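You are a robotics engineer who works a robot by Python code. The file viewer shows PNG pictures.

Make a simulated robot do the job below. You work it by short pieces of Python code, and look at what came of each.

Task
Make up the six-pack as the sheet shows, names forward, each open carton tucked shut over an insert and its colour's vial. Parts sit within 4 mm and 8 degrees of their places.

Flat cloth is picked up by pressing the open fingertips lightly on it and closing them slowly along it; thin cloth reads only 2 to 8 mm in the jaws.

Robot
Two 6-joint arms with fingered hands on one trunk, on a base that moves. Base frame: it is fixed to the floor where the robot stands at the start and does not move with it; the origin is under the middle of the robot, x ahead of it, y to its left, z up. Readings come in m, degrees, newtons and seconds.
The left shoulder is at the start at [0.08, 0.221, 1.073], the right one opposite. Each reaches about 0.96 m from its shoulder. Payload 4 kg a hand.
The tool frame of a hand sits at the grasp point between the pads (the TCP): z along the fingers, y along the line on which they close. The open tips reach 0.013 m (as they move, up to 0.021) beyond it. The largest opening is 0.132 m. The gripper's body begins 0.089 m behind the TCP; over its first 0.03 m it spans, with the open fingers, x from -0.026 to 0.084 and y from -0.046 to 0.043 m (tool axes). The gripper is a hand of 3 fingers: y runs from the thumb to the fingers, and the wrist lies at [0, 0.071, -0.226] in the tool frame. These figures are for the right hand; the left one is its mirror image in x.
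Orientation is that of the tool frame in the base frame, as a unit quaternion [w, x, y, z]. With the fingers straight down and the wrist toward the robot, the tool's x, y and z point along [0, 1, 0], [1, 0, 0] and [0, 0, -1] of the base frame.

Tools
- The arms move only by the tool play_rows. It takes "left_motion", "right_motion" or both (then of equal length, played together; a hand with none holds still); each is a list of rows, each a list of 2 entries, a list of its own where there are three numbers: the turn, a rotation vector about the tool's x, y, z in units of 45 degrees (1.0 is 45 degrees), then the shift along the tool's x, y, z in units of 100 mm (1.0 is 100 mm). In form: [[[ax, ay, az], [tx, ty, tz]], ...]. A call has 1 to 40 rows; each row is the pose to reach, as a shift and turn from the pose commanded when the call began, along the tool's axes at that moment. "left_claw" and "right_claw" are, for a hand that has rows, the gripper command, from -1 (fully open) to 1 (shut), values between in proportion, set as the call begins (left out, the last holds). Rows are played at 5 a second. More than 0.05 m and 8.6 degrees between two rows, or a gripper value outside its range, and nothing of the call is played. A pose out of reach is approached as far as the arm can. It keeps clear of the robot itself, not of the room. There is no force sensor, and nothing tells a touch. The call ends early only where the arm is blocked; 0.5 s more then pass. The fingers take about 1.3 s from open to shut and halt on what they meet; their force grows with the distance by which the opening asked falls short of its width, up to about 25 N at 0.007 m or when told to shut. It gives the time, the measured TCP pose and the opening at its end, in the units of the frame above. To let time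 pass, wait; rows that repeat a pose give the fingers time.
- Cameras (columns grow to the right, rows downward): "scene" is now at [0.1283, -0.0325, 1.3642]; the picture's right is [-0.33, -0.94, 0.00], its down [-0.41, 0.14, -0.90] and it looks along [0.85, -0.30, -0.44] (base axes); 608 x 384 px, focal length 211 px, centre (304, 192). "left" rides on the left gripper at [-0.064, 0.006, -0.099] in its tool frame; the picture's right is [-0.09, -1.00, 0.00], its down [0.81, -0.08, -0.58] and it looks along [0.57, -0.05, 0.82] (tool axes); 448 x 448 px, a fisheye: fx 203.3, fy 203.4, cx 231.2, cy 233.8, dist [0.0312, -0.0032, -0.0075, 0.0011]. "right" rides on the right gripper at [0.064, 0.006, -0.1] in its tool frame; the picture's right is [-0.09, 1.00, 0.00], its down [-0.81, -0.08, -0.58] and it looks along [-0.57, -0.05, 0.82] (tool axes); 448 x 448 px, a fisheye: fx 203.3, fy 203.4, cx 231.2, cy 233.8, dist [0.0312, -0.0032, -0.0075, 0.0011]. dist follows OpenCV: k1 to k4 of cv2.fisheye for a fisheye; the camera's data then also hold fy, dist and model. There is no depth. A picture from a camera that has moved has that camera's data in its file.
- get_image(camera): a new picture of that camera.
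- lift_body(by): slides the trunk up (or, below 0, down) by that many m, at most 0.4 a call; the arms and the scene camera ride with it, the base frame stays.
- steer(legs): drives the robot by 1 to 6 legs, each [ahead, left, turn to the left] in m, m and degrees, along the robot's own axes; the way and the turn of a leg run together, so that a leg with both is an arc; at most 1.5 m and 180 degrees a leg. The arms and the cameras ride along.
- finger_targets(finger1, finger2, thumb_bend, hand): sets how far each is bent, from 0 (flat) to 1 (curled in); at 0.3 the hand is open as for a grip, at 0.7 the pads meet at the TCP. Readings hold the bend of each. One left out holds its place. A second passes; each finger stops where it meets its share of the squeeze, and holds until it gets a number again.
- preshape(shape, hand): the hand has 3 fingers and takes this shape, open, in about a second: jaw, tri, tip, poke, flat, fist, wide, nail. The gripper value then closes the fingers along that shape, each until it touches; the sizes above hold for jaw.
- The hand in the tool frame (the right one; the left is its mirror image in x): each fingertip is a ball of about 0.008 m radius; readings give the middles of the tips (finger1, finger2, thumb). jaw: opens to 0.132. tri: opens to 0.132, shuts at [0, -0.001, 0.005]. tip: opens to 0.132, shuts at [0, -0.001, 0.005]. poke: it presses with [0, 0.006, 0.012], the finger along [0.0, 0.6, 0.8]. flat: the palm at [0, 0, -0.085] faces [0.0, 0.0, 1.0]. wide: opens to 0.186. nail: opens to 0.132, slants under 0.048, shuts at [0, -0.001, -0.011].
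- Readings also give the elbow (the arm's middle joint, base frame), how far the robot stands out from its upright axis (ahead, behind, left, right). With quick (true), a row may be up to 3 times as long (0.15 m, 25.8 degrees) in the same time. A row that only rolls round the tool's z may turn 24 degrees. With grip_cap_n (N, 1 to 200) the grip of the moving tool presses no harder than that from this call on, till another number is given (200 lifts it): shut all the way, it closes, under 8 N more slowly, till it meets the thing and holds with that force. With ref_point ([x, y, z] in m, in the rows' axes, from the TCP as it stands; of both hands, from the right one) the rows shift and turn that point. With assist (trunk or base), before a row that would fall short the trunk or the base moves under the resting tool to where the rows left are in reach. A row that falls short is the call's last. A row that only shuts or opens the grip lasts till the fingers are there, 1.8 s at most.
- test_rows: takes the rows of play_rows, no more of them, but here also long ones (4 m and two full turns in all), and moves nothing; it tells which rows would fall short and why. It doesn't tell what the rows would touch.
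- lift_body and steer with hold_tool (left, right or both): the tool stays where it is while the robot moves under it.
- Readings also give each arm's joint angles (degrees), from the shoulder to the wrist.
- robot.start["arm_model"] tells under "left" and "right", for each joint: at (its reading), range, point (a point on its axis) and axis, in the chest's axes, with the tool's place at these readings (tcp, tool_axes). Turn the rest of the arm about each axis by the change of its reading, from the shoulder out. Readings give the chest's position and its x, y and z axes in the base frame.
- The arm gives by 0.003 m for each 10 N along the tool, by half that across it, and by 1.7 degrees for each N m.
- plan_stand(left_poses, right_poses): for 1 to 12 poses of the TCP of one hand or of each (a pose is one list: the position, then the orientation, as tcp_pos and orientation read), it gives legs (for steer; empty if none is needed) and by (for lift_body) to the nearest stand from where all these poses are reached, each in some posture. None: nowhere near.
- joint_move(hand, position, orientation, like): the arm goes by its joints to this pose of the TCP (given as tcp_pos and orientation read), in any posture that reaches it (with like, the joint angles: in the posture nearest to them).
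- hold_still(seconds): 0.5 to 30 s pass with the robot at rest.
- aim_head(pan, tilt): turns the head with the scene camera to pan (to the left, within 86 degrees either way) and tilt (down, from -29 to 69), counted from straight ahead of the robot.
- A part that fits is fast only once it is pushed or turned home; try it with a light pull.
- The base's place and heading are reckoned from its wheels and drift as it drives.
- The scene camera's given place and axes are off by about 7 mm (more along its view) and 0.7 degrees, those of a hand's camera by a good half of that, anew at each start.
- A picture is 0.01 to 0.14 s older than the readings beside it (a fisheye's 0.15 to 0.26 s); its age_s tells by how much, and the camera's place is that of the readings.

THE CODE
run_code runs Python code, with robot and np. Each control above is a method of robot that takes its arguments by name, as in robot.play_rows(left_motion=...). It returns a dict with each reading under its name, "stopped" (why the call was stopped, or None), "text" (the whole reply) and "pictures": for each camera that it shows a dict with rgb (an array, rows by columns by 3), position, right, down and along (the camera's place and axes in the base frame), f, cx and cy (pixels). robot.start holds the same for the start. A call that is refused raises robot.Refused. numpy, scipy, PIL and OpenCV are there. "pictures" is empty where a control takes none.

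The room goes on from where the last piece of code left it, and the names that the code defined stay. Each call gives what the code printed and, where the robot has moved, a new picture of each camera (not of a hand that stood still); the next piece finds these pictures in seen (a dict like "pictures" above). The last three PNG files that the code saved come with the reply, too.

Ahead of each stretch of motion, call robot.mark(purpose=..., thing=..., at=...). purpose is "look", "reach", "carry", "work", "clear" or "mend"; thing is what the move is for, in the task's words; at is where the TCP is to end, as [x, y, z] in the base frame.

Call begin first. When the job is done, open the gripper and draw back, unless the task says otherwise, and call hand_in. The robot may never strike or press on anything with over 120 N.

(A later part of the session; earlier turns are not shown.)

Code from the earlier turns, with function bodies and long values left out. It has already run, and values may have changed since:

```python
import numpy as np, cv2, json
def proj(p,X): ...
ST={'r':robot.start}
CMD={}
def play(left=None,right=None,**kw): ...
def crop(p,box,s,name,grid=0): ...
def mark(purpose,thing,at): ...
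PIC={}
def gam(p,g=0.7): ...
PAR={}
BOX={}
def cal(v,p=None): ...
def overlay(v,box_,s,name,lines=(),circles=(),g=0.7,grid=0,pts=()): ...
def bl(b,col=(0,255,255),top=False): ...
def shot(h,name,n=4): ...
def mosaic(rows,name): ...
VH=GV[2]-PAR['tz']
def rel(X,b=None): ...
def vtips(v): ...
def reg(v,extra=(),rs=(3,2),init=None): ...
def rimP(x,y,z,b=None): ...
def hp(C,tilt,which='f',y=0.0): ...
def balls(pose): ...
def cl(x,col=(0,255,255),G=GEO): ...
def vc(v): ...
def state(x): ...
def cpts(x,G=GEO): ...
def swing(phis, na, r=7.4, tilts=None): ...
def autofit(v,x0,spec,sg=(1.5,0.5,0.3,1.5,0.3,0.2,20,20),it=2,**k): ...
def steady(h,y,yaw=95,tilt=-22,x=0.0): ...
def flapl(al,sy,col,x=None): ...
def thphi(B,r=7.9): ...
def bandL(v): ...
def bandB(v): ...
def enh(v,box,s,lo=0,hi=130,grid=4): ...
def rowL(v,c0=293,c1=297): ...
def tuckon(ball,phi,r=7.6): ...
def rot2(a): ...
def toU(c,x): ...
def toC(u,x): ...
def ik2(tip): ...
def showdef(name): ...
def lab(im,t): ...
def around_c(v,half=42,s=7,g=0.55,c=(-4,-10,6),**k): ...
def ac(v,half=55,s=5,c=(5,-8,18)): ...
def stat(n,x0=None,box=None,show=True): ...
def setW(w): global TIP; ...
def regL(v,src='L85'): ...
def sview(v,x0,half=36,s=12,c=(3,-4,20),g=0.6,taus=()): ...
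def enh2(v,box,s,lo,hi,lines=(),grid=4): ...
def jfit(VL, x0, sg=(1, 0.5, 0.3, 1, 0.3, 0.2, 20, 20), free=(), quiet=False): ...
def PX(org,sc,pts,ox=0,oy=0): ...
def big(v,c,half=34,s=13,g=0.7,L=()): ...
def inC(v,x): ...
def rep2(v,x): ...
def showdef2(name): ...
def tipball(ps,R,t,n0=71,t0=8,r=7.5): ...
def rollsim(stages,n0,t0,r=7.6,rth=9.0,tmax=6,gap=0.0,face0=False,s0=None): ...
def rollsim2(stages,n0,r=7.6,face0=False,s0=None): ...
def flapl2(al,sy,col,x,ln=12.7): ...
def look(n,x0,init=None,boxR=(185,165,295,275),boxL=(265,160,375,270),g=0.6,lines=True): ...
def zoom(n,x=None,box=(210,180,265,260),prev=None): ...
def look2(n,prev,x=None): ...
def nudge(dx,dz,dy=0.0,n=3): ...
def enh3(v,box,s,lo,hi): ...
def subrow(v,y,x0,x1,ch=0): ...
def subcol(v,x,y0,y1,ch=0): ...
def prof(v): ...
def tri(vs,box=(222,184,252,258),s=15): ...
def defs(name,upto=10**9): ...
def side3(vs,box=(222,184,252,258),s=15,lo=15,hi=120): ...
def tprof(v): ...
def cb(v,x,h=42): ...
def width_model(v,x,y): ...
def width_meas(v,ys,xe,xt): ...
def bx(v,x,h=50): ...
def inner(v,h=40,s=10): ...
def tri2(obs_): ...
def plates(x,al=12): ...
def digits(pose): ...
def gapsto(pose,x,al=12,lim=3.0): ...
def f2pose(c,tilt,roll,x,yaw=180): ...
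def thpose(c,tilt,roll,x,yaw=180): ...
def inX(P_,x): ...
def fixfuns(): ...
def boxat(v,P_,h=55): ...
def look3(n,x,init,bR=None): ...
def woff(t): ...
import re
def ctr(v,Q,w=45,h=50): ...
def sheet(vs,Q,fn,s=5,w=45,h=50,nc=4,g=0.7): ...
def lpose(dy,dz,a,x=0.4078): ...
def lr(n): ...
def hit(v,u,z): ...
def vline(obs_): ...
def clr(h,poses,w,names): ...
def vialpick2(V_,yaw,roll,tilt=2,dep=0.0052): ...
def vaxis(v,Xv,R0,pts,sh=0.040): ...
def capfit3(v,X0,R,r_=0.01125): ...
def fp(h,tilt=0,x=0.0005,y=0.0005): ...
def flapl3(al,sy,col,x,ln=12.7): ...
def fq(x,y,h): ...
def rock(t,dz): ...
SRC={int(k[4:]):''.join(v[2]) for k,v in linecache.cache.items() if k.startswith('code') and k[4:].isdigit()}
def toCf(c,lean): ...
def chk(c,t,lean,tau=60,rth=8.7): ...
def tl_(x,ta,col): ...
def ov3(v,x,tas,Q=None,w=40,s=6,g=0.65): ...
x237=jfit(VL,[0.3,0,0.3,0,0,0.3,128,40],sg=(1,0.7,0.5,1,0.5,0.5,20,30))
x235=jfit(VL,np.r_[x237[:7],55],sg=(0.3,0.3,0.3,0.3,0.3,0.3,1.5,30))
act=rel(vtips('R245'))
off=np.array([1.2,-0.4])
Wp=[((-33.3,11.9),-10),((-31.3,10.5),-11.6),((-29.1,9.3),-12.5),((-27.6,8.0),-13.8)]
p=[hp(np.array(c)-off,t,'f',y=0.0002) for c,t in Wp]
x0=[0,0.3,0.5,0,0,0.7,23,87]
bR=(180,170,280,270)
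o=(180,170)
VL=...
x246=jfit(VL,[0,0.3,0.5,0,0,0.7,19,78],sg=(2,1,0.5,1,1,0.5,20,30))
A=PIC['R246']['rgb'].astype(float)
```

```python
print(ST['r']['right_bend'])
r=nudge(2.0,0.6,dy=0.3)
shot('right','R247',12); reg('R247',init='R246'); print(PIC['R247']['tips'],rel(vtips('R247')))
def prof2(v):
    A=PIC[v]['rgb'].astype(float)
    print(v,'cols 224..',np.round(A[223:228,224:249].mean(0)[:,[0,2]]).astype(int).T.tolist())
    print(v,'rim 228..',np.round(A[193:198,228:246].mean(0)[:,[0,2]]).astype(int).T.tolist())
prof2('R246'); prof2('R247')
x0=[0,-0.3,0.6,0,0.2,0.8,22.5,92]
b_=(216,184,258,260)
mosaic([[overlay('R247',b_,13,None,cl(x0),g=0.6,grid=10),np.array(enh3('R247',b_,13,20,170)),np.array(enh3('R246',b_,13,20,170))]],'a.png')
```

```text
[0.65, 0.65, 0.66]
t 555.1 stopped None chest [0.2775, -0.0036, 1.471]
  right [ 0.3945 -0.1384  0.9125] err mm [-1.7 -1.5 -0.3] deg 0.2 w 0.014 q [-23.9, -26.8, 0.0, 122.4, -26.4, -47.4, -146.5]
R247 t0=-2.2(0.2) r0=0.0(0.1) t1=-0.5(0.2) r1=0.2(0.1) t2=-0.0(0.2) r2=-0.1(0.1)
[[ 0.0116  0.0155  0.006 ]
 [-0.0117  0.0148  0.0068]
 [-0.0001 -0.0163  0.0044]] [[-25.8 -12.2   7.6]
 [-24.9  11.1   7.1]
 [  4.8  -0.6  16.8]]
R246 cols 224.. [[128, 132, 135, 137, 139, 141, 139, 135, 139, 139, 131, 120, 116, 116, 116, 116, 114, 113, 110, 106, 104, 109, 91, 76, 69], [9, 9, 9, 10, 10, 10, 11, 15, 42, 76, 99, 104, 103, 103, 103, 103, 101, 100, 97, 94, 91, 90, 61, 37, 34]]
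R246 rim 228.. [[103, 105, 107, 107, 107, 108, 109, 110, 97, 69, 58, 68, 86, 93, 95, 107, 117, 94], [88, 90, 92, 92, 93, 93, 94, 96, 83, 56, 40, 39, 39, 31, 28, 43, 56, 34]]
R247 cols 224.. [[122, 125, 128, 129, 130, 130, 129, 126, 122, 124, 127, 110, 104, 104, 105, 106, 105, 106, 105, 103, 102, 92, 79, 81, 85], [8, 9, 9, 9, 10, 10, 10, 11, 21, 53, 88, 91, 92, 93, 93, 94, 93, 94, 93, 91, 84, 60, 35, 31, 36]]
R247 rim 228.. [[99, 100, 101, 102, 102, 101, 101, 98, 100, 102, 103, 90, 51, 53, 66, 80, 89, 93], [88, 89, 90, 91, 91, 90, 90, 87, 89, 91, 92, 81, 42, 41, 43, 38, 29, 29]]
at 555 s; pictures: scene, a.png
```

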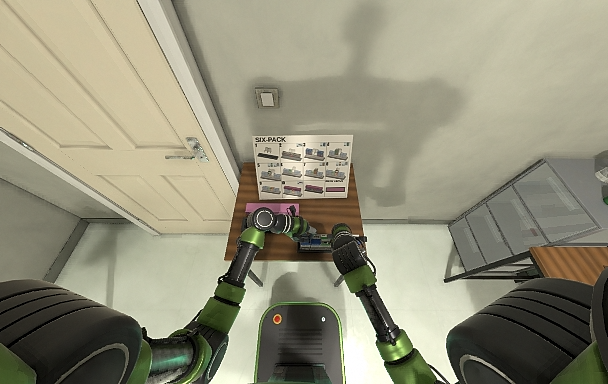

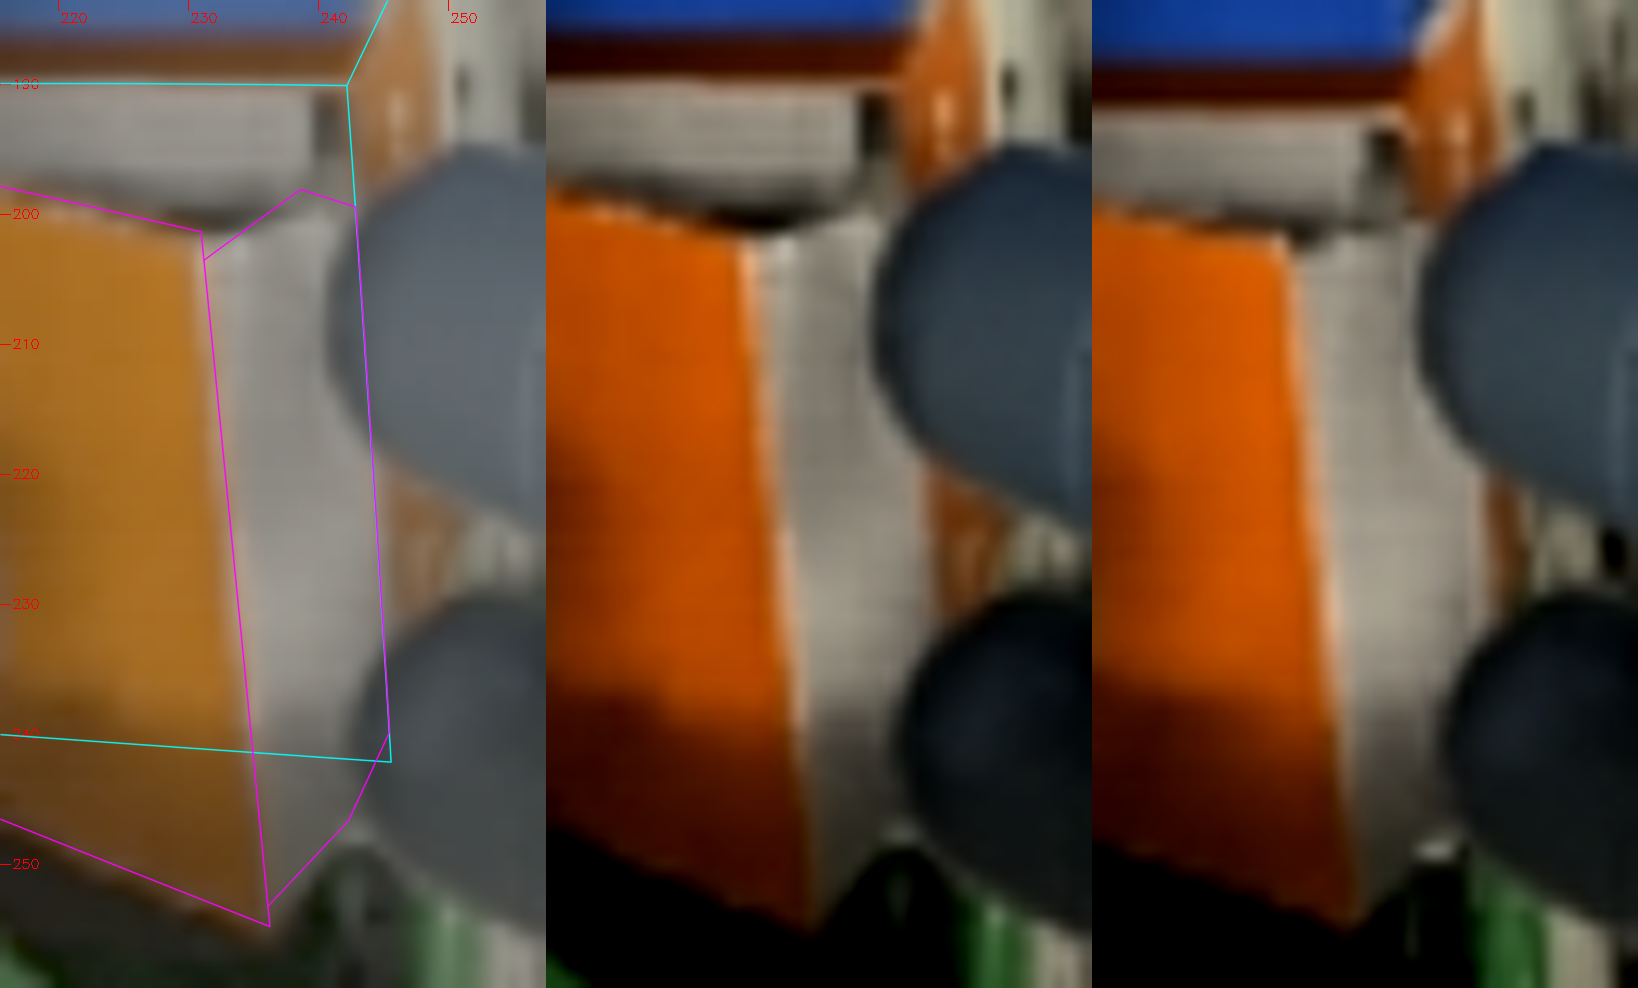

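```python
r=robot.finger_targets(finger1=0.632,finger2=0.632,hand='right'); ST['r']=r; print(r['right_fingertips'],r['right_bend'])
shot('right','R248',12); prof2('R247'); prof2('R248')
b_=(216,184,258,260)
mosaic([[np.array(enh3(v,b_,13,20,170)) for v in('R247','R248')]],'a.png')
```

```text
[[0.0112, 0.0199, 0.0066], [-0.0122, 0.019, 0.0057], [-0.0001, -0.0163, 0.0044]] [0.63, 0.63, 0.66]
R247 cols 224.. [[122, 125, 128, 129, 130, 130, 129, 126, 122, 124, 127, 110, 104, 104, 105, 106, 105, 106, 105, 103, 102, 92, 79, 81, 85], [8, 9, 9, 9, 10, 10, 10, 11, 21, 53, 88, 91, 92, 93, 93, 94, 93, 94, 93, 91, 84, 60, 35, 31, 36]]
R247 rim 228.. [[99, 100, 101, 102, 102, 101, 101, 98, 100, 102, 103, 90, 51, 53, 66, 80, 89, 93], [88, 89, 90, 91, 91, 90, 90, 87, 89, 91, 92, 81, 42, 41, 43, 38, 29, 29]]
R248 cols 224.. [[120, 124, 126, 127, 128, 128, 128, 124, 123, 126, 128, 115, 111, 111, 111, 112, 111, 112, 112, 112, 111, 94, 82, 83, 93], [8, 9, 9, 9, 9, 10, 10, 11, 28, 62, 94, 99, 98, 98, 98, 99, 98, 100, 99, 99, 93, 67, 40, 29, 35]]
R248 rim 228.. [[102, 103, 104, 105, 106, 108, 108, 106, 109, 111, 111, 97, 48, 48, 61, 80, 97, 102], [91, 91, 92, 93, 94, 95, 96, 94, 96, 98, 99, 86, 39, 37, 40, 38, 35, 32]]
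at 557 s; pictures: scene, right, a.png
```

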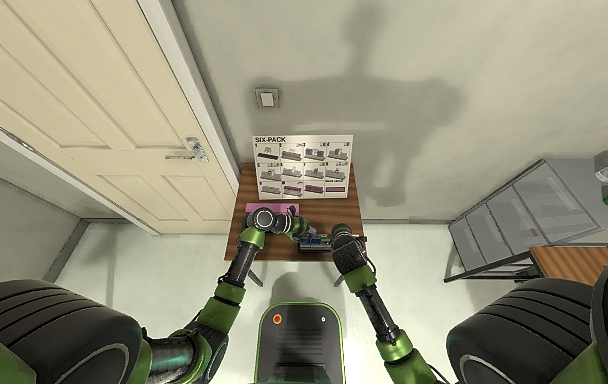

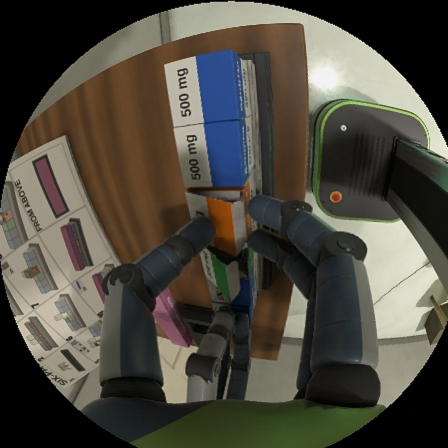

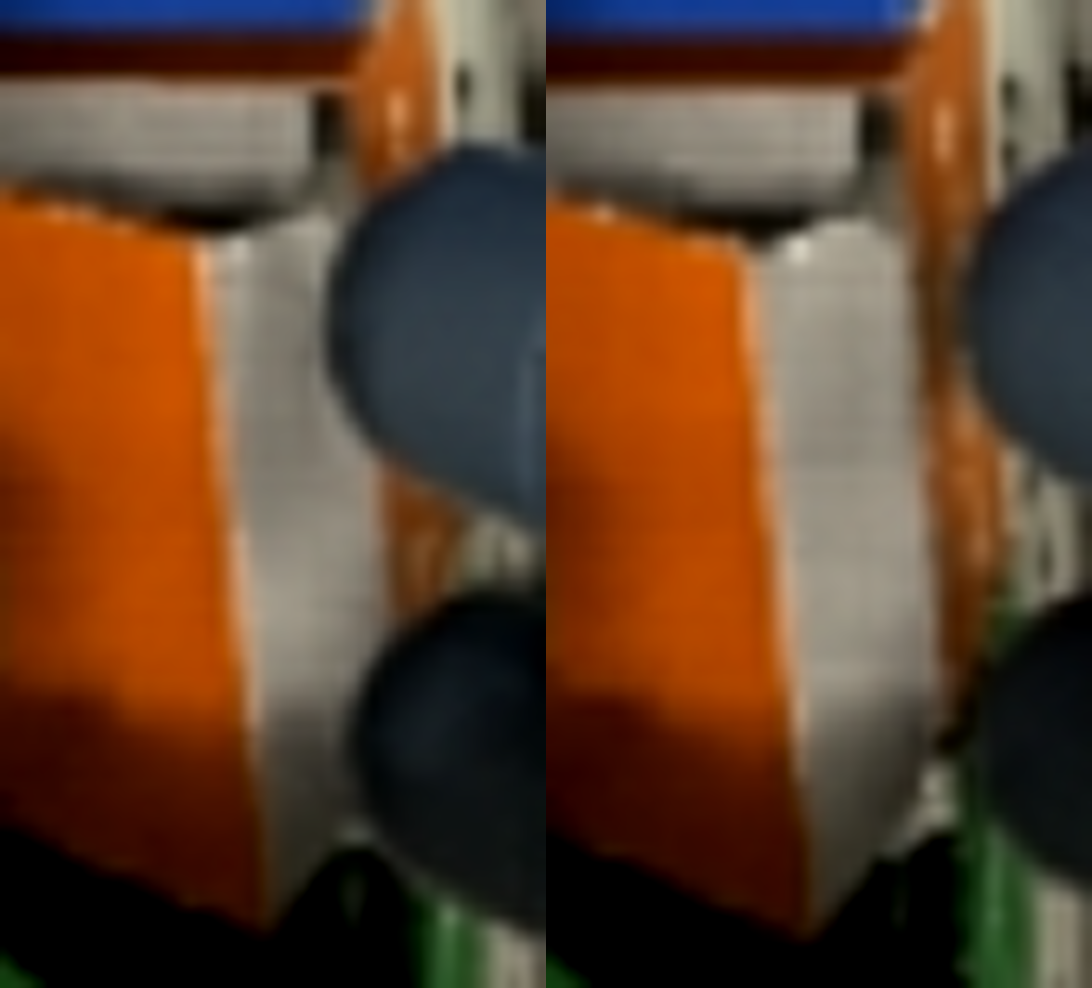

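```python
print({k:v for k,v in BOX.items()} if len(str(BOX))<1500 else list(BOX))
for k in sorted(SRC):
    s=SRC[k]
    for l in s.split('\n'):
        if re.search(r'vial|VIAL|vcap|cap_|insert',l) and re.search(r'=',l) and not l.startswith('mark') and len(l)<260 and re.search(r'0\.0\d\d',l): print(k,l[:220])
```

```text
{'table': ('table', <function <lambda> at 0x7fb9f553ec00>), 'tray': ('tray', <function <lambda> at 0x7fb9f553ef20>), 'nest': ('nest', <function <lambda> at 0x7fb9f553ef20>), 'lid': ('lid', <function <lambda> at 0x7fb9f553ef20>), 'b1': ('c', <function <lambda> at 0x7fb9f553ef20>), 'b2': ('c', <function <lambda> at 0x7fb9f553ef20>), 'b3': ('c', <function <lambda> at 0x7fb9f553ef20>), 'b4': ('c', <function <lambda> at 0x7fb9f553ef20>), 'orange': ('c', <function <lambda> at 0x7fb9f553eca0>), 'green': ('c', <function <lambda> at 0x7fb9f553ed40>), 'tray2': ('tray', <function <lambda> at 0x7fb9f553ccc0>), 'tray3': ('tray', <function <lambda> at 0x7fb9f553ccc0>), 's1': ('c', <function <lambda> at 0x7fb9f553e840>), 's2': ('c', <function <lambda> at 0x7fb9f553e840>), 's1b': ('c', <function <lambda> at 0x7fb9f553e840>), 's6': ('c', <function <lambda> at 0x7fb9f553e840>), 's5': ('c', <function <lambda> at 0x7fb9f553e840>), 's3': ('c', <function <lambda> at 0x7fb9f553e840>), 's3b': ('c', <function <lambda> at 0x7fb9f553e840>), 's3c': ('c', <function <lambda> at 0x7fb9f553e840>), 's4': ('c', <function <lambda> at 0x7fb9f553e840>), 's4b': ('c', <function <lambda> at 0x7fb9f553e840>), 's4c': ('c', <function <lambda> at 0x7fb9f553e840>)}
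68 r=play(left=[(P+T@[0,0.0033,0.0015],T)],left_claw=1,grip_cap_n=12); shot('left','L29')
92 def vialpick(V_,yaw,tilt=2): T=toolR(yaw,tilt); return np.array(V_)-[0,0,0.0045]-T@[0,0.0022,0.0045],T
98 X44=vialfit('L44',np.array([0.4787,-0.0381,0.8196+VH]),np.eye(3)); print(X44)
108 r=play(left=rows,left_claw=claw(0.003),grip_cap_n=10)
113 r=play(left=[(P+[0.0005,0.0012,0],T)],left_claw=claw(0.002),grip_cap_n=10)
117 r=play(left=rows,left_claw=claw(0.002),grip_cap_n=10)
122 r=play(left=Lr,right=Rr,right_claw=claw(0.014),grip_cap_n=200)
134 r=play(right=rows,right_claw=claw(0.016),grip_cap_n=10)
153 r=play(left=Ll,right=Rr,left_claw=claw(0.008),grip_cap_n=200)
241 r=play(right=rows,right_claw=claw(0.016),grip_cap_n=10)
263 r=play(right=p,right_claw=claw(0.018),grip_cap_n=200)
278 r=play(right=p,right_claw=claw(0.015),grip_cap_n=200)
290 r=play(right=p,right_claw=claw(0.018),grip_cap_n=200)
314 r=play(right=p,right_claw=claw(0.015),grip_cap_n=200)
393 r=play(right=p2+[p2[-1]],right_claw=claw(0.0145),grip_cap_n=200)
426 r=play(right=p+[p[-1]],right_claw=claw(0.022),grip_cap_n=200); shot('right','R215',6)
428     G=vialpick(OV,yaw); Gd=vialpick([0.4094,-0.1396,0.8948+0.008+VH],yaw); Gd2=vialpick([0.4094,-0.1396,0.8948-0.0365+VH],yaw)
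428     clear('left',[G,(G[0]+[0,0,0.04],G[1])],w=0.045,skip=('table','ovial'),start=G,other=[GH],top=3)
433 def vialpick2(V_,yaw,roll,tilt=2): T=toolR(yaw,tilt,roll); return np.array(V_)-[0,0,0.0045]-T@[0,0.0022,0.0045],T
433     if sol('left',*G) is not None: clear('left',[G,(G[0]+[0,0,0.04],G[1])],w=0.045,skip=('table','ovial'),start=G,other=[GH],top=3)
435 def vialpick2(V_,yaw,roll,tilt=2,dep=0.0052): T=toolR(yaw,tilt,roll); return np.array(V_)-[0,0,dep]-T@[0,0.0022,0.0045],T
439 r=play(left=[gl]*3,right=[CMD['right']]*3,right_claw=claw(0.016),left_claw=1,grip_cap_n=10)
451 r=play(left=[(P+[0,0,-0.002],T)]*7,left_claw=claw(0.002),grip_cap_n=10)
454 r=play(left=[fq(0,0,24.5),fq(0,0,22),fq(0,0,17),fq(0,0,13),fq(0,0,11),fq(0,0,11)],left_claw=claw(0.012),grip_cap_n=200)
at 557 s; pictures: none, as the robot has not moved
```

```python
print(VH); showdef2('vialfit')
Cc=lambda v:rel(cal(v)['position'])
def capc(c,r_,z,col): 
    a=np.linspace(0,2*np.pi,25); Q=[rimP((c[0]+r_*np.cos(t))/1000,(c[1]+r_*np.sin(t))/1000,z/1000) for t in a]; return [(Q[i],Q[i+1],col) for i in range(24)]
ims=[]
for v in('R233','R241','L228b' if 'L228b.t0' in PAR else 'L228','L227'):
    if v not in PIC: continue
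    L=capc((-1,-1.5),10.5,-2,(0,255,255))+capc((-1,-1.5),10.5,-8,(255,0,255))+bl('s4c',top=True)
    u=proj(cal(v),rimP(0,0,0))[0]; b=(int(u[0])-40,int(u[1])-40,int(u[0])+40,int(u[1])+40)
    ims.append([overlay(v,b,6,None,L,g=0.55),overlay(v,b,6,None,g=0.5)]); print(v,Cc(v))
mosaic([[i[0] for i in ims],[i[1] for i in ims]],'a.png')
shot('right','Rs',40)
crop(gam(PIC['Rs'],0.8),(0,110,150,400),6,'b.png',50)
```

```text
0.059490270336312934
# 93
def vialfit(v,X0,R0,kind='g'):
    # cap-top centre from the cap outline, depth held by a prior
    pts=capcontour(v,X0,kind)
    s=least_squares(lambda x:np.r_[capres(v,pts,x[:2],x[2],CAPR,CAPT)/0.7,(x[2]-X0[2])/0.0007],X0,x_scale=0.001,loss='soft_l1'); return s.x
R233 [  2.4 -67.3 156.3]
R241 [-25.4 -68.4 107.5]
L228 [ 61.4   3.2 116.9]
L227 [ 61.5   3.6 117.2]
at 557 s; pictures: a.png, b.png
```

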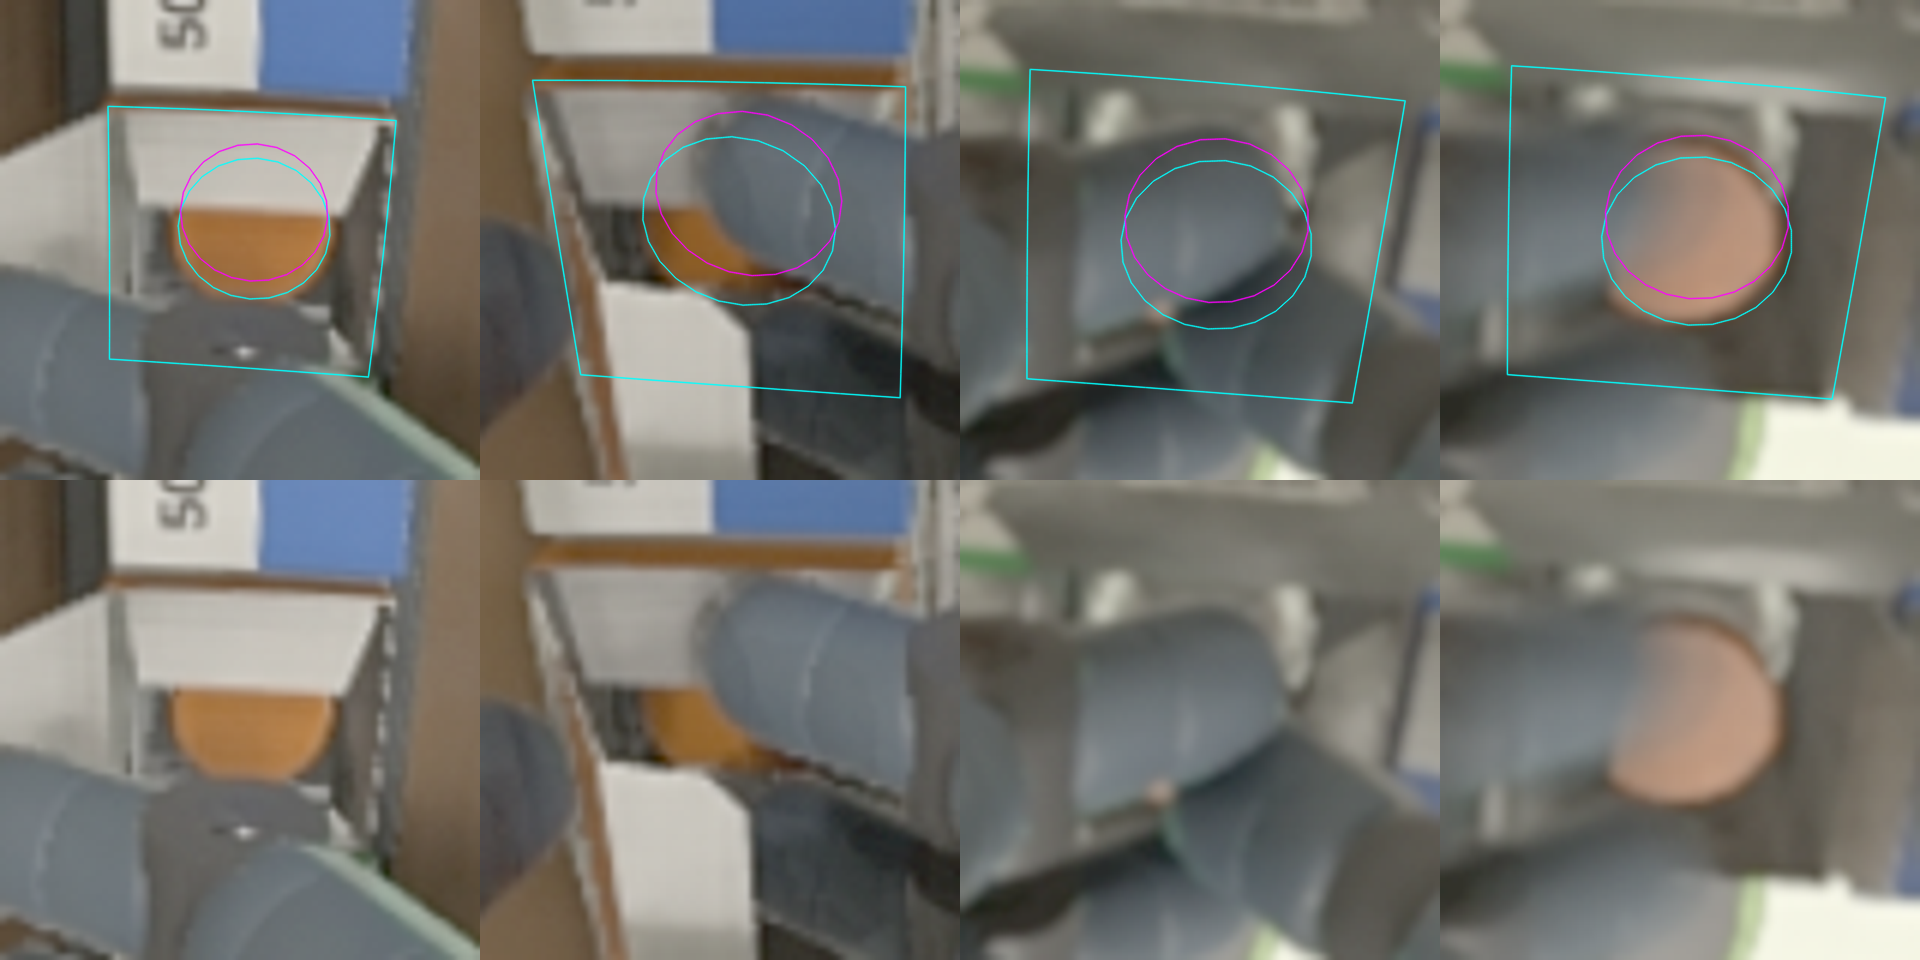

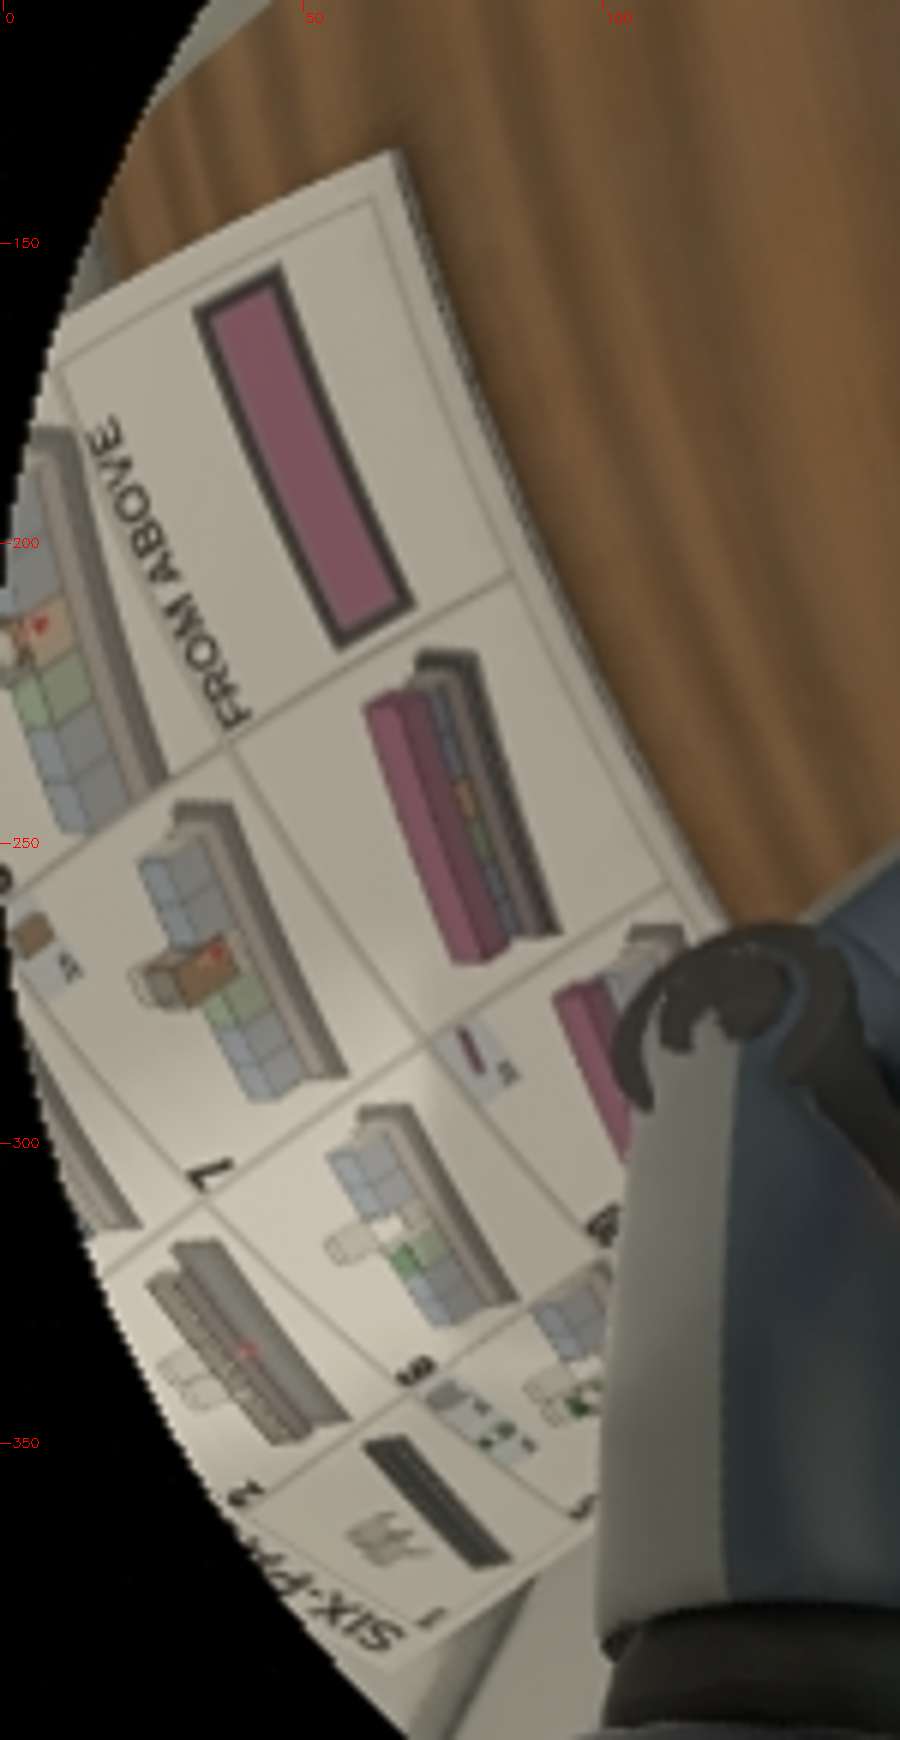

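```python
def gauge(v,rows=(223,228)):
    A=PIC[v]['rgb'].astype(float)[rows[0]:rows[1]].mean(0)
    print(v,'B',np.round(A[229:250,2]).astype(int).tolist()); print('     R',np.round(A[229:250,0]).astype(int).tolist())
mark('work','tuck flap of the orange carton',CMD['right'][0])
r=robot.finger_targets(finger1=0.653,finger2=0.653,hand='right'); ST['r']=r; print(r['right_fingertips'],r['right_bend'])
shot('right','R249',16); gauge('R247'); gauge('R248'); gauge('R249')
b_=(216,184,258,260)
mosaic([[np.array(enh3(v,b_,13,20,170)) for v in('R247','R249')]],'a.png')
```

```text
[[0.0125, 0.0154, 0.0061], [-0.012, 0.0157, 0.0062], [-0.0001, -0.0163, 0.0044]] [0.65, 0.65, 0.66]
R247 B [10, 10, 11, 21, 53, 88, 91, 92, 93, 93, 94, 93, 94, 93, 91, 84, 60, 35, 31, 36, 33]
     R [130, 129, 126, 122, 124, 127, 110, 104, 104, 105, 106, 105, 106, 105, 103, 102, 92, 79, 81, 85, 80]
R248 B [10, 10, 11, 28, 62, 94, 99, 98, 98, 98, 99, 98, 100, 99, 99, 93, 67, 40, 29, 35, 46]
     R [128, 128, 124, 123, 126, 128, 115, 111, 111, 111, 112, 111, 112, 112, 112, 111, 94, 82, 83, 93, 103]
R249 B [10, 10, 12, 28, 60, 90, 94, 93, 92, 93, 94, 92, 93, 92, 90, 85, 64, 39, 25, 29, 40]
     R [128, 128, 124, 123, 125, 123, 110, 104, 104, 105, 106, 104, 105, 104, 102, 101, 91, 79, 74, 77, 85]
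at 558 s; pictures: scene, right, a.png
```

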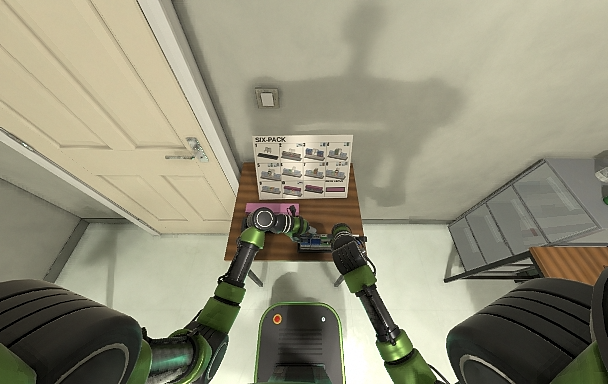

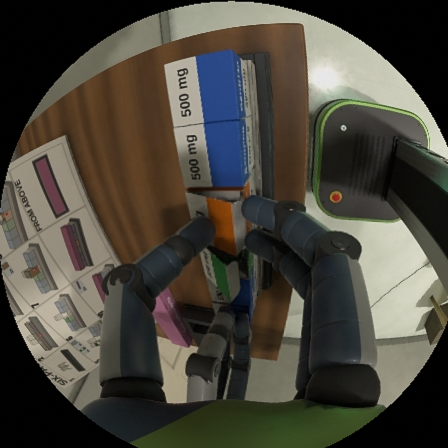

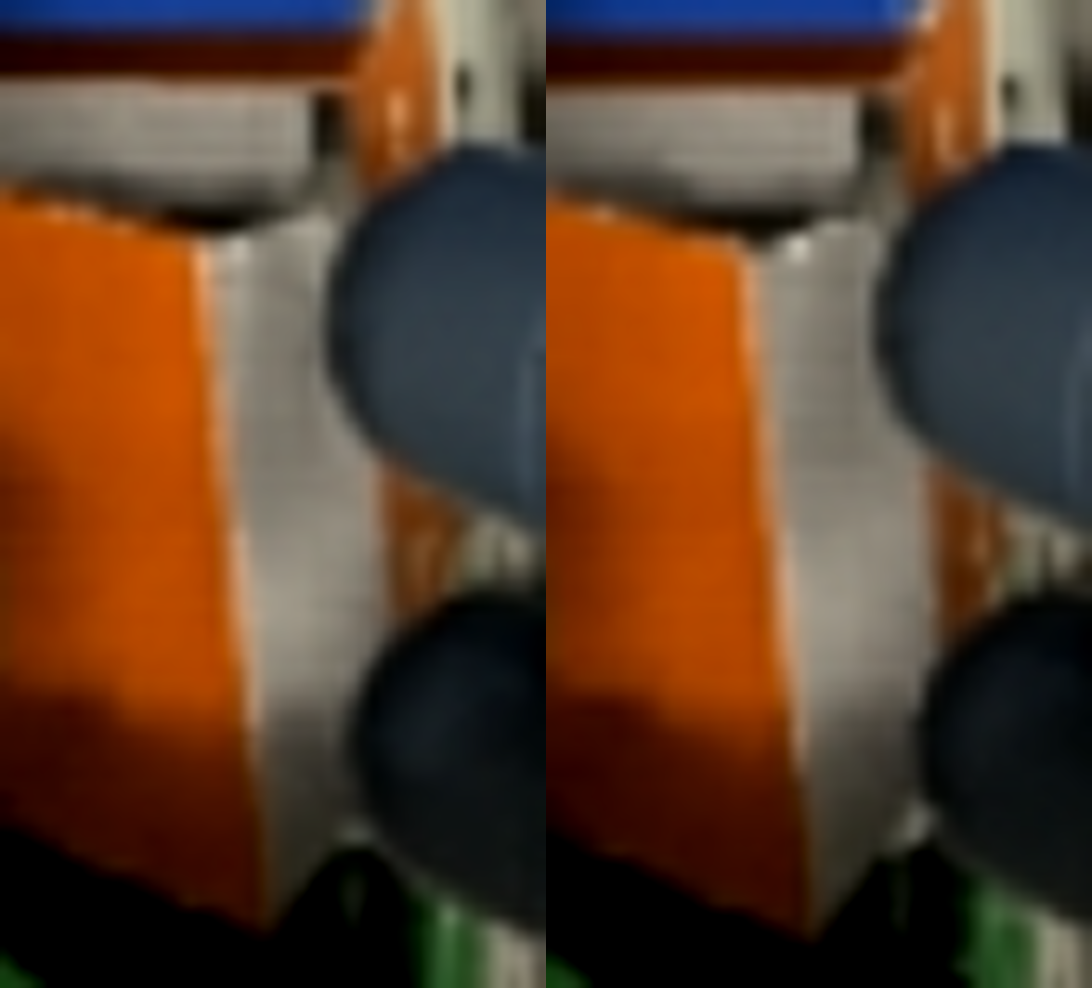

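```python
r=nudge(1.1,-0.3)
shot('right','R250',16); reg('R250',init='R247'); gauge('R249'); gauge('R250'); prof2('R250')
b_=(216,184,258,260)
mosaic([[np.array(enh3(v,b_,13,20,150)) for v in('R249','R250')]],'a.png')
```

```text
t 559.1 stopped None chest [0.2774, -0.0037, 1.4711]
  right [ 0.3986 -0.1395  0.912 ] err mm [ 1.3 -2.7 -0.5] deg 0.2 w 0.0197 q [-23.2, -26.5, 0.0, 122.1, -25.8, -47.2, -147.4]
R250 t0=-3.1(0.2) r0=0.1(0.1) t1=-0.5(0.2) r1=0.1(0.1) t2=-0.3(0.1) r2=-0.1(0.1)
R249 B [10, 10, 12, 28, 60, 90, 94, 93, 92, 93, 94, 92, 93, 92, 90, 85, 64, 39, 25, 29, 40]
     R [128, 128, 124, 123, 125, 123, 110, 104, 104, 105, 106, 104, 105, 104, 102, 101, 91, 79, 74, 77, 85]
R250 B [10, 10, 10, 12, 18, 45, 99, 87, 86, 88, 88, 84, 84, 83, 82, 73, 21, 12, 18, 25, 30]
     R [130, 131, 132, 132, 127, 127, 147, 110, 99, 99, 99, 95, 94, 93, 91, 81, 26, 15, 22, 34, 49]
R250 cols 224.. [[118, 122, 125, 127, 128, 130, 131, 132, 132, 127, 127, 147, 110, 99, 99, 99, 95, 94, 93, 91, 81, 26, 15, 22, 34], [9, 8, 9, 9, 9, 10, 10, 10, 12, 18, 45, 99, 87, 86, 88, 88, 84, 84, 83, 82, 73, 21, 12, 18, 25]]
R250 rim 228.. [[105, 106, 106, 106, 105, 104, 104, 104, 104, 104, 104, 103, 98, 95, 94, 93, 85, 54], [87, 88, 88, 88, 87, 87, 86, 86, 87, 86, 87, 86, 82, 79, 78, 78, 69, 38]]
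at 559 s; pictures: scene, a.png
```

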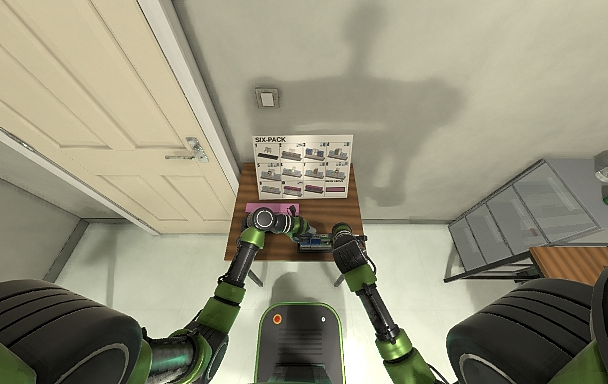

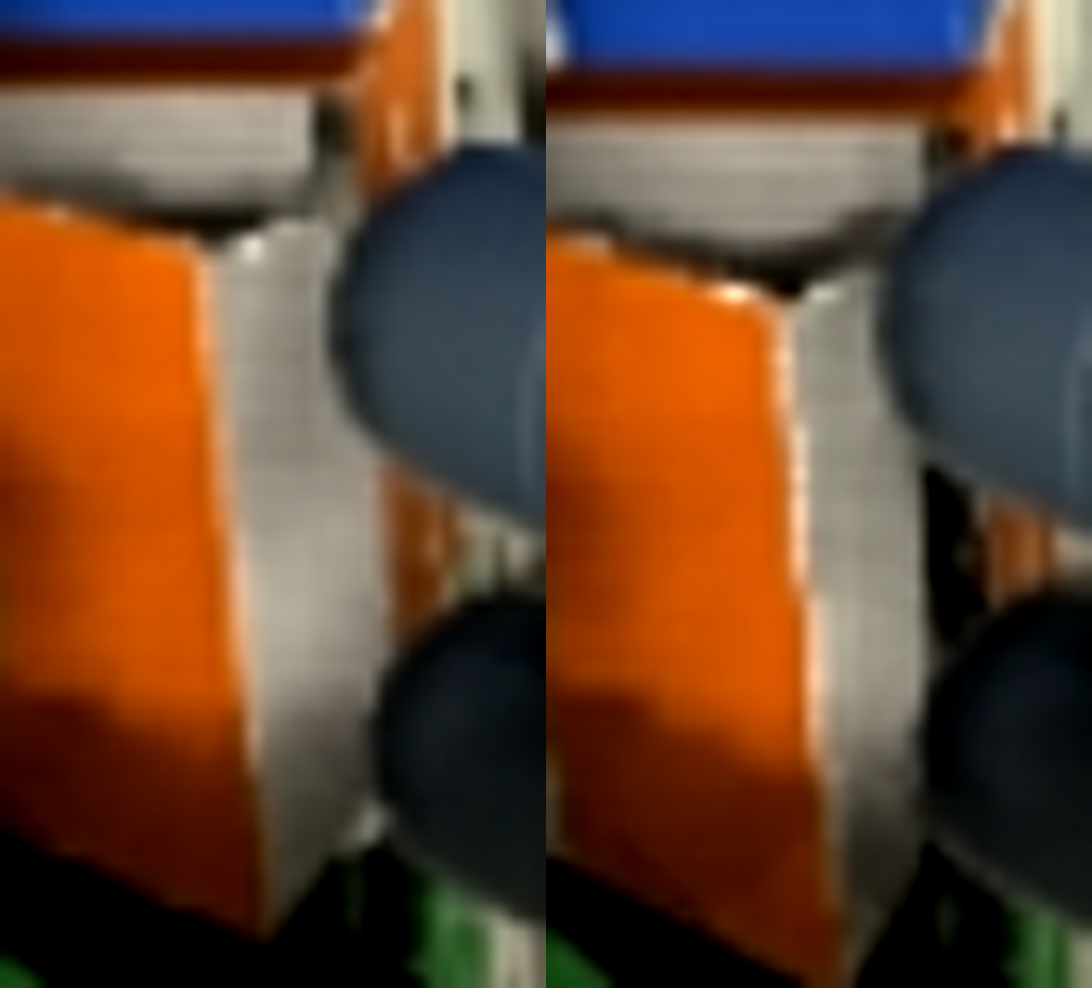

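```python
TIP={'f':np.array([0.0163,0.0055]),'th':np.array([-0.0163,0.0044])}
act=rel(vtips('R250')); print(act,balls(CMD['right'])); off=act[2][[0,2]]-balls(CMD['right'])[1]; print(off)
o2=np.array([2.0,-0.3])
Wp=[((4,16.2),-14),((0.5,15),-13),((-3.5,13.3),-11.5),((-7.5,11.4),-10),((-10.5,10),-9),((-11.3,8.9),-9)]
p=[hp(np.array(c)-(off+(o2-off)*min(1,(i+1)/3)),t,'th',y=0.0012) for i,(c,t) in enumerate(Wp)]
print([balls(hp(c,t,'th'))[0].tolist() for c,t in Wp])
mark('work','lid of the orange carton',p[-1][0])
r=play(right=p+[p[-1]])
shot('right','R251',16); shot('left','L251',12); reg('R251',init='R250'); reg('L251',init='L244'); print(rel(vtips('R251')))
x0=[0,0,0.5,0,0,0.7,0,104]
bR=(160,150,280,270); bL=(290,160,410,280)
mosaic([[overlay('R251',bR,7,None,cl(x0),g=0.6,grid=20),overlay('R251',bR,7,None,g=0.6)],[overlay('L251',bL,7,None,cl(x0),g=0.7,grid=10),overlay('L251',bL,7,None,g=0.7)]],'a.png')
```

```text
[[-22.7 -14.9   6.8]
 [-22.9   9.6   6.6]
 [  7.7  -2.4  16. ]] [array([-26.4,   8.5]), array([ 5. , 17.4])]
[ 2.7 -1.4]
[[-27.4, 7.2], [-31.0, 6.6], [-35.2, 5.7], [-39.4, 4.7], [-42.5, 3.8], [-43.3, 2.7]]
t 561.1 stopped None chest [0.2774, -0.0034, 1.471]
  right [ 0.3779 -0.1379  0.9077] err mm [-1.2 -1.7  1.9] deg 0.3 w 0.0206 q [-23.8, -26.8, 0.0, 123.1, -22.9, -51.8, -149.1]
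R251 t0=-2.3(0.2) r0=0.1(0.1) t1=-0.2(0.2) r1=0.3(0.1) t2=0.2(0.2) r2=-0.0(0.1)
L251 t0=-2.5(0.3) r0=0.3(0.1) t1=-0.8(0.3) r1=0.3(0.1) t2=-0.2(0.3) r2=-0.2(0.1)
[[-42.1 -13.4   4. ]
 [-42.3  11.1   3.9]
 [-11.   -0.8  10.7]]
at 561 s; pictures: scene, right, left, a.png
```

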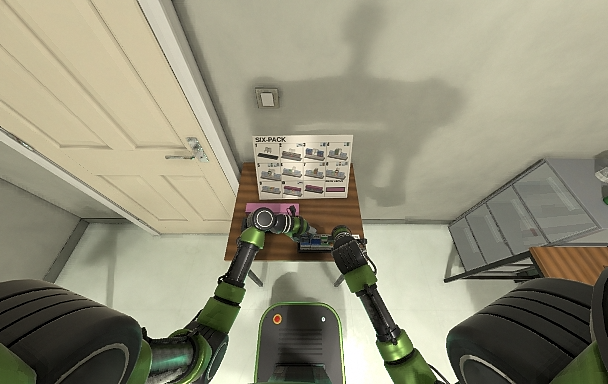

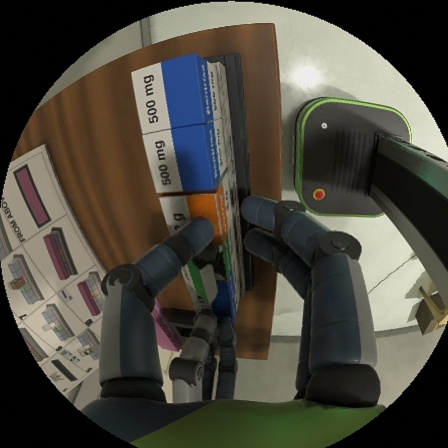

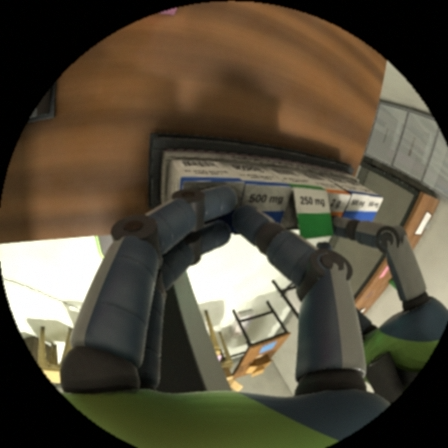

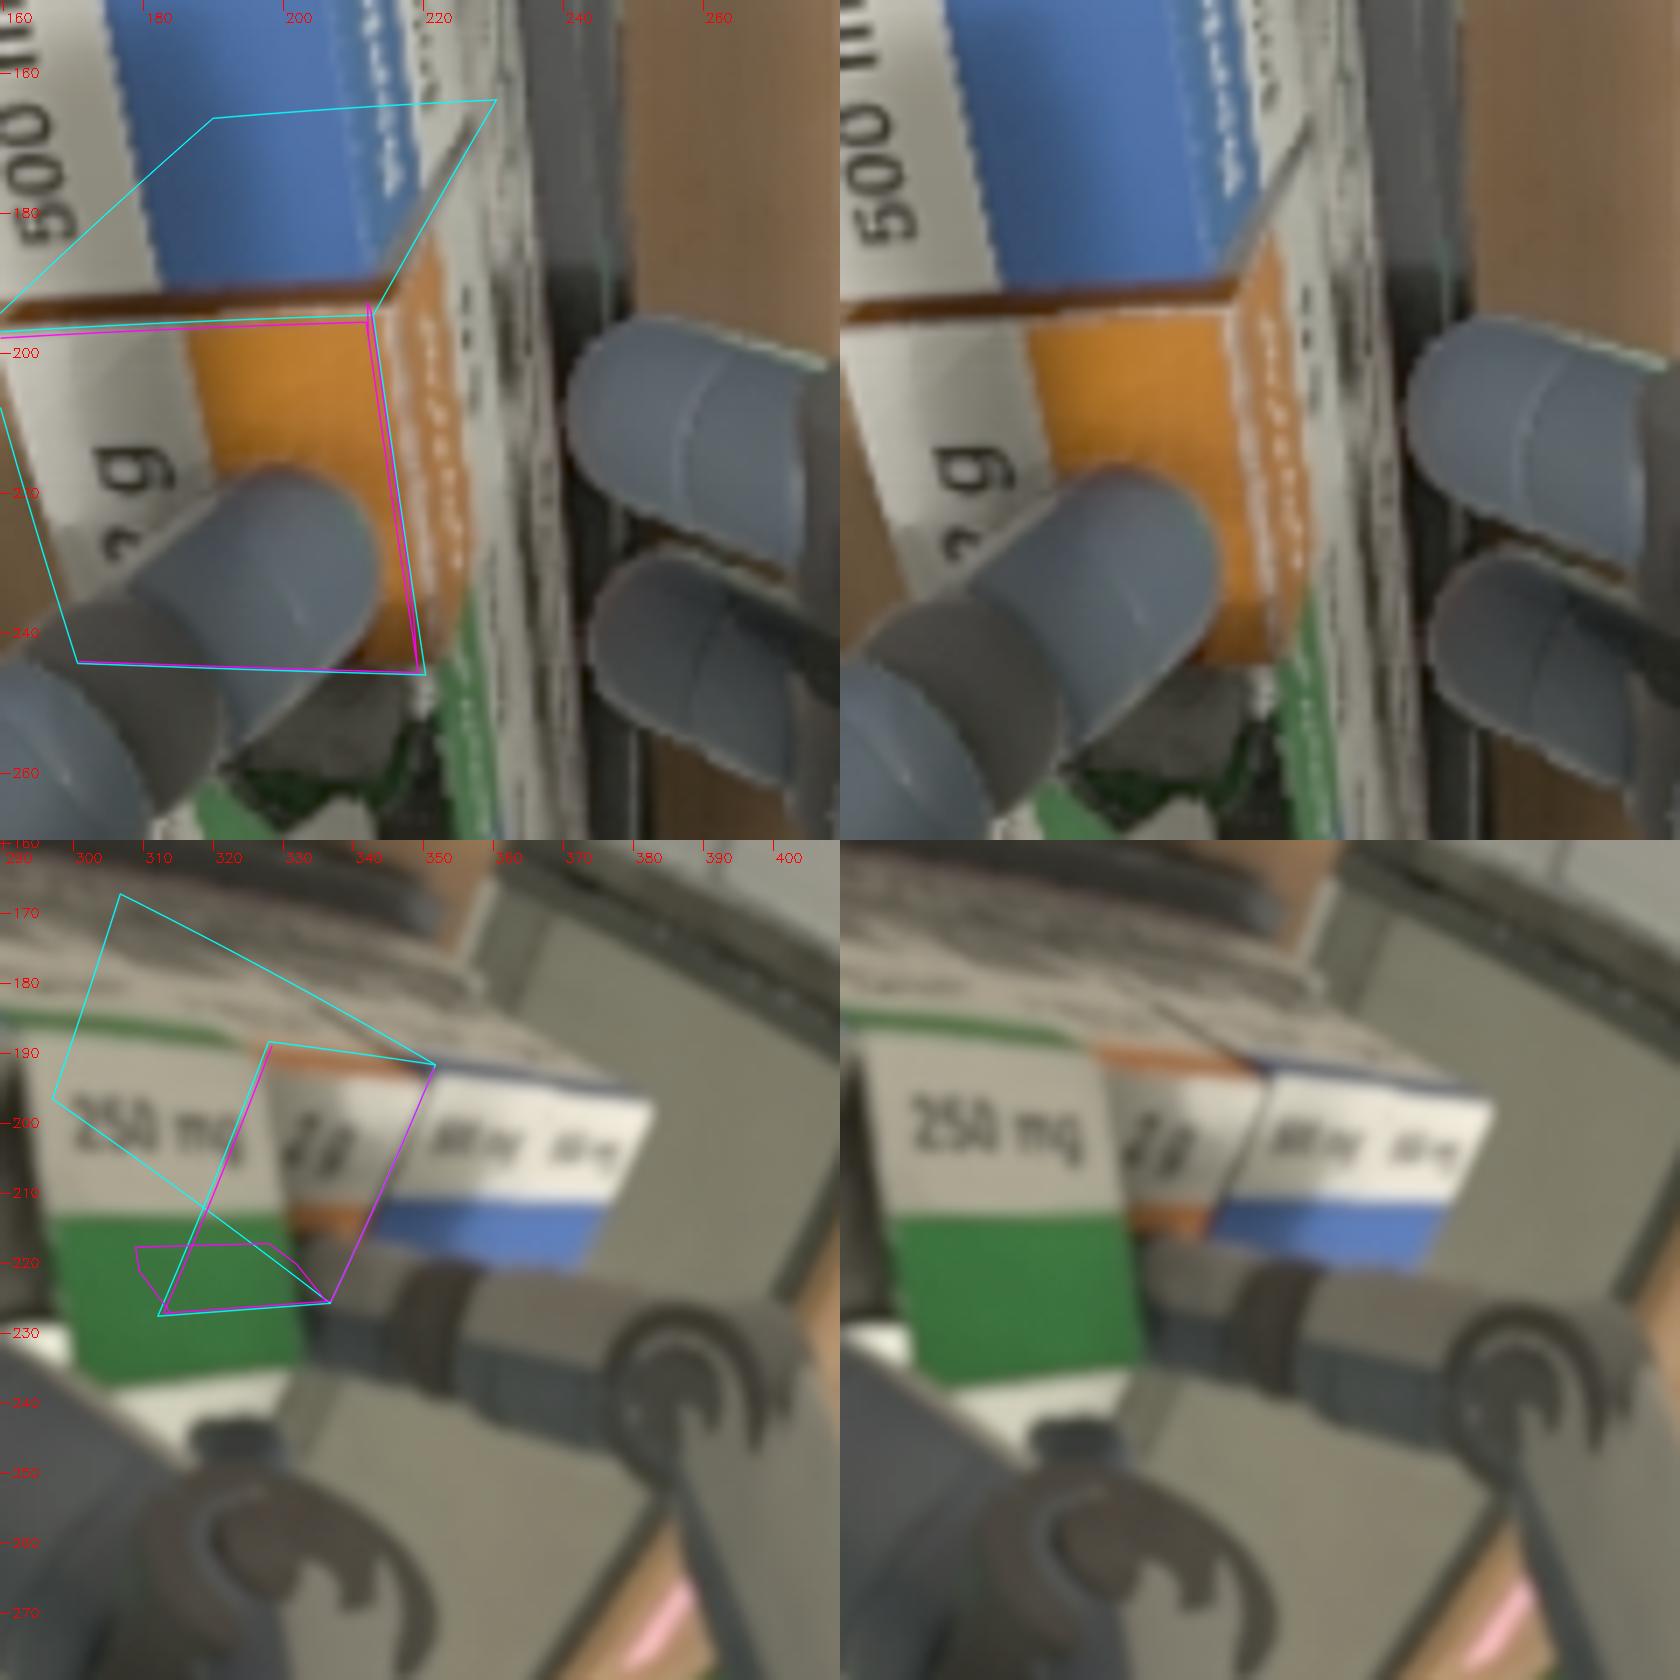

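```python
def strip(v,cols,r0,r1):
    A=PIC[v]['rgb'].astype(float); o=[]
    for c in cols:
        b=A[r0:r1,c,2]; base=np.minimum(b[0],b[-1]); w=np.clip(b-base,0,None); o.append((c,round(float(w.sum()),0),round(float(w.max())),round(float((w*np.arange(r0,r1)).sum()/max(w.sum(),1)),2)))
    return o
print(strip('R251',range(188,214,2),192,200))
A=PIC['R251']['rgb']; print(A[190:200,205].tolist()); print(A[190:200,170].tolist()); print(A[205,210:222].tolist())
mosaic([[np.array(enh3('R251',(155,180,235,255),12,20,200))]],'a.png')
```

```text
[(188, 56.0, 24, 195.64), (190, 39.0, 17, 195.54), (192, 78.0, 31, 195.21), (194, 86.0, 32, 195.1), (196, 94.0, 35, 195.26), (198, 68.0, 27, 195.12), (200, 96.0, 47, 194.7), (202, 117.0, 52, 194.85), (204, 147.0, 59, 194.99), (206, 173.0, 69, 194.94), (208, 138.0, 50, 195.08), (210, 149.0, 61, 194.81), (212, 167.0, 66, 194.87)]
[[43, 37, 52], [49, 28, 22], [52, 26, 11], [76, 50, 32], [140, 105, 80], [139, 87, 48], [148, 81, 29], [152, 78, 21], [153, 78, 18], [154, 78, 18]]
[[115, 111, 97], [103, 97, 84], [58, 46, 35], [32, 16, 6], [30, 13, 3], [41, 27, 17], [86, 77, 66], [122, 116, 104], [125, 120, 107], [122, 118, 105]]
[[150, 76, 18], [151, 77, 18], [150, 76, 18], [149, 75, 18], [144, 75, 23], [140, 85, 44], [155, 118, 90], [140, 111, 88], [126, 89, 61], [120, 73, 38], [123, 72, 34], [133, 84, 45]]
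at 561 s; pictures: a.png
```

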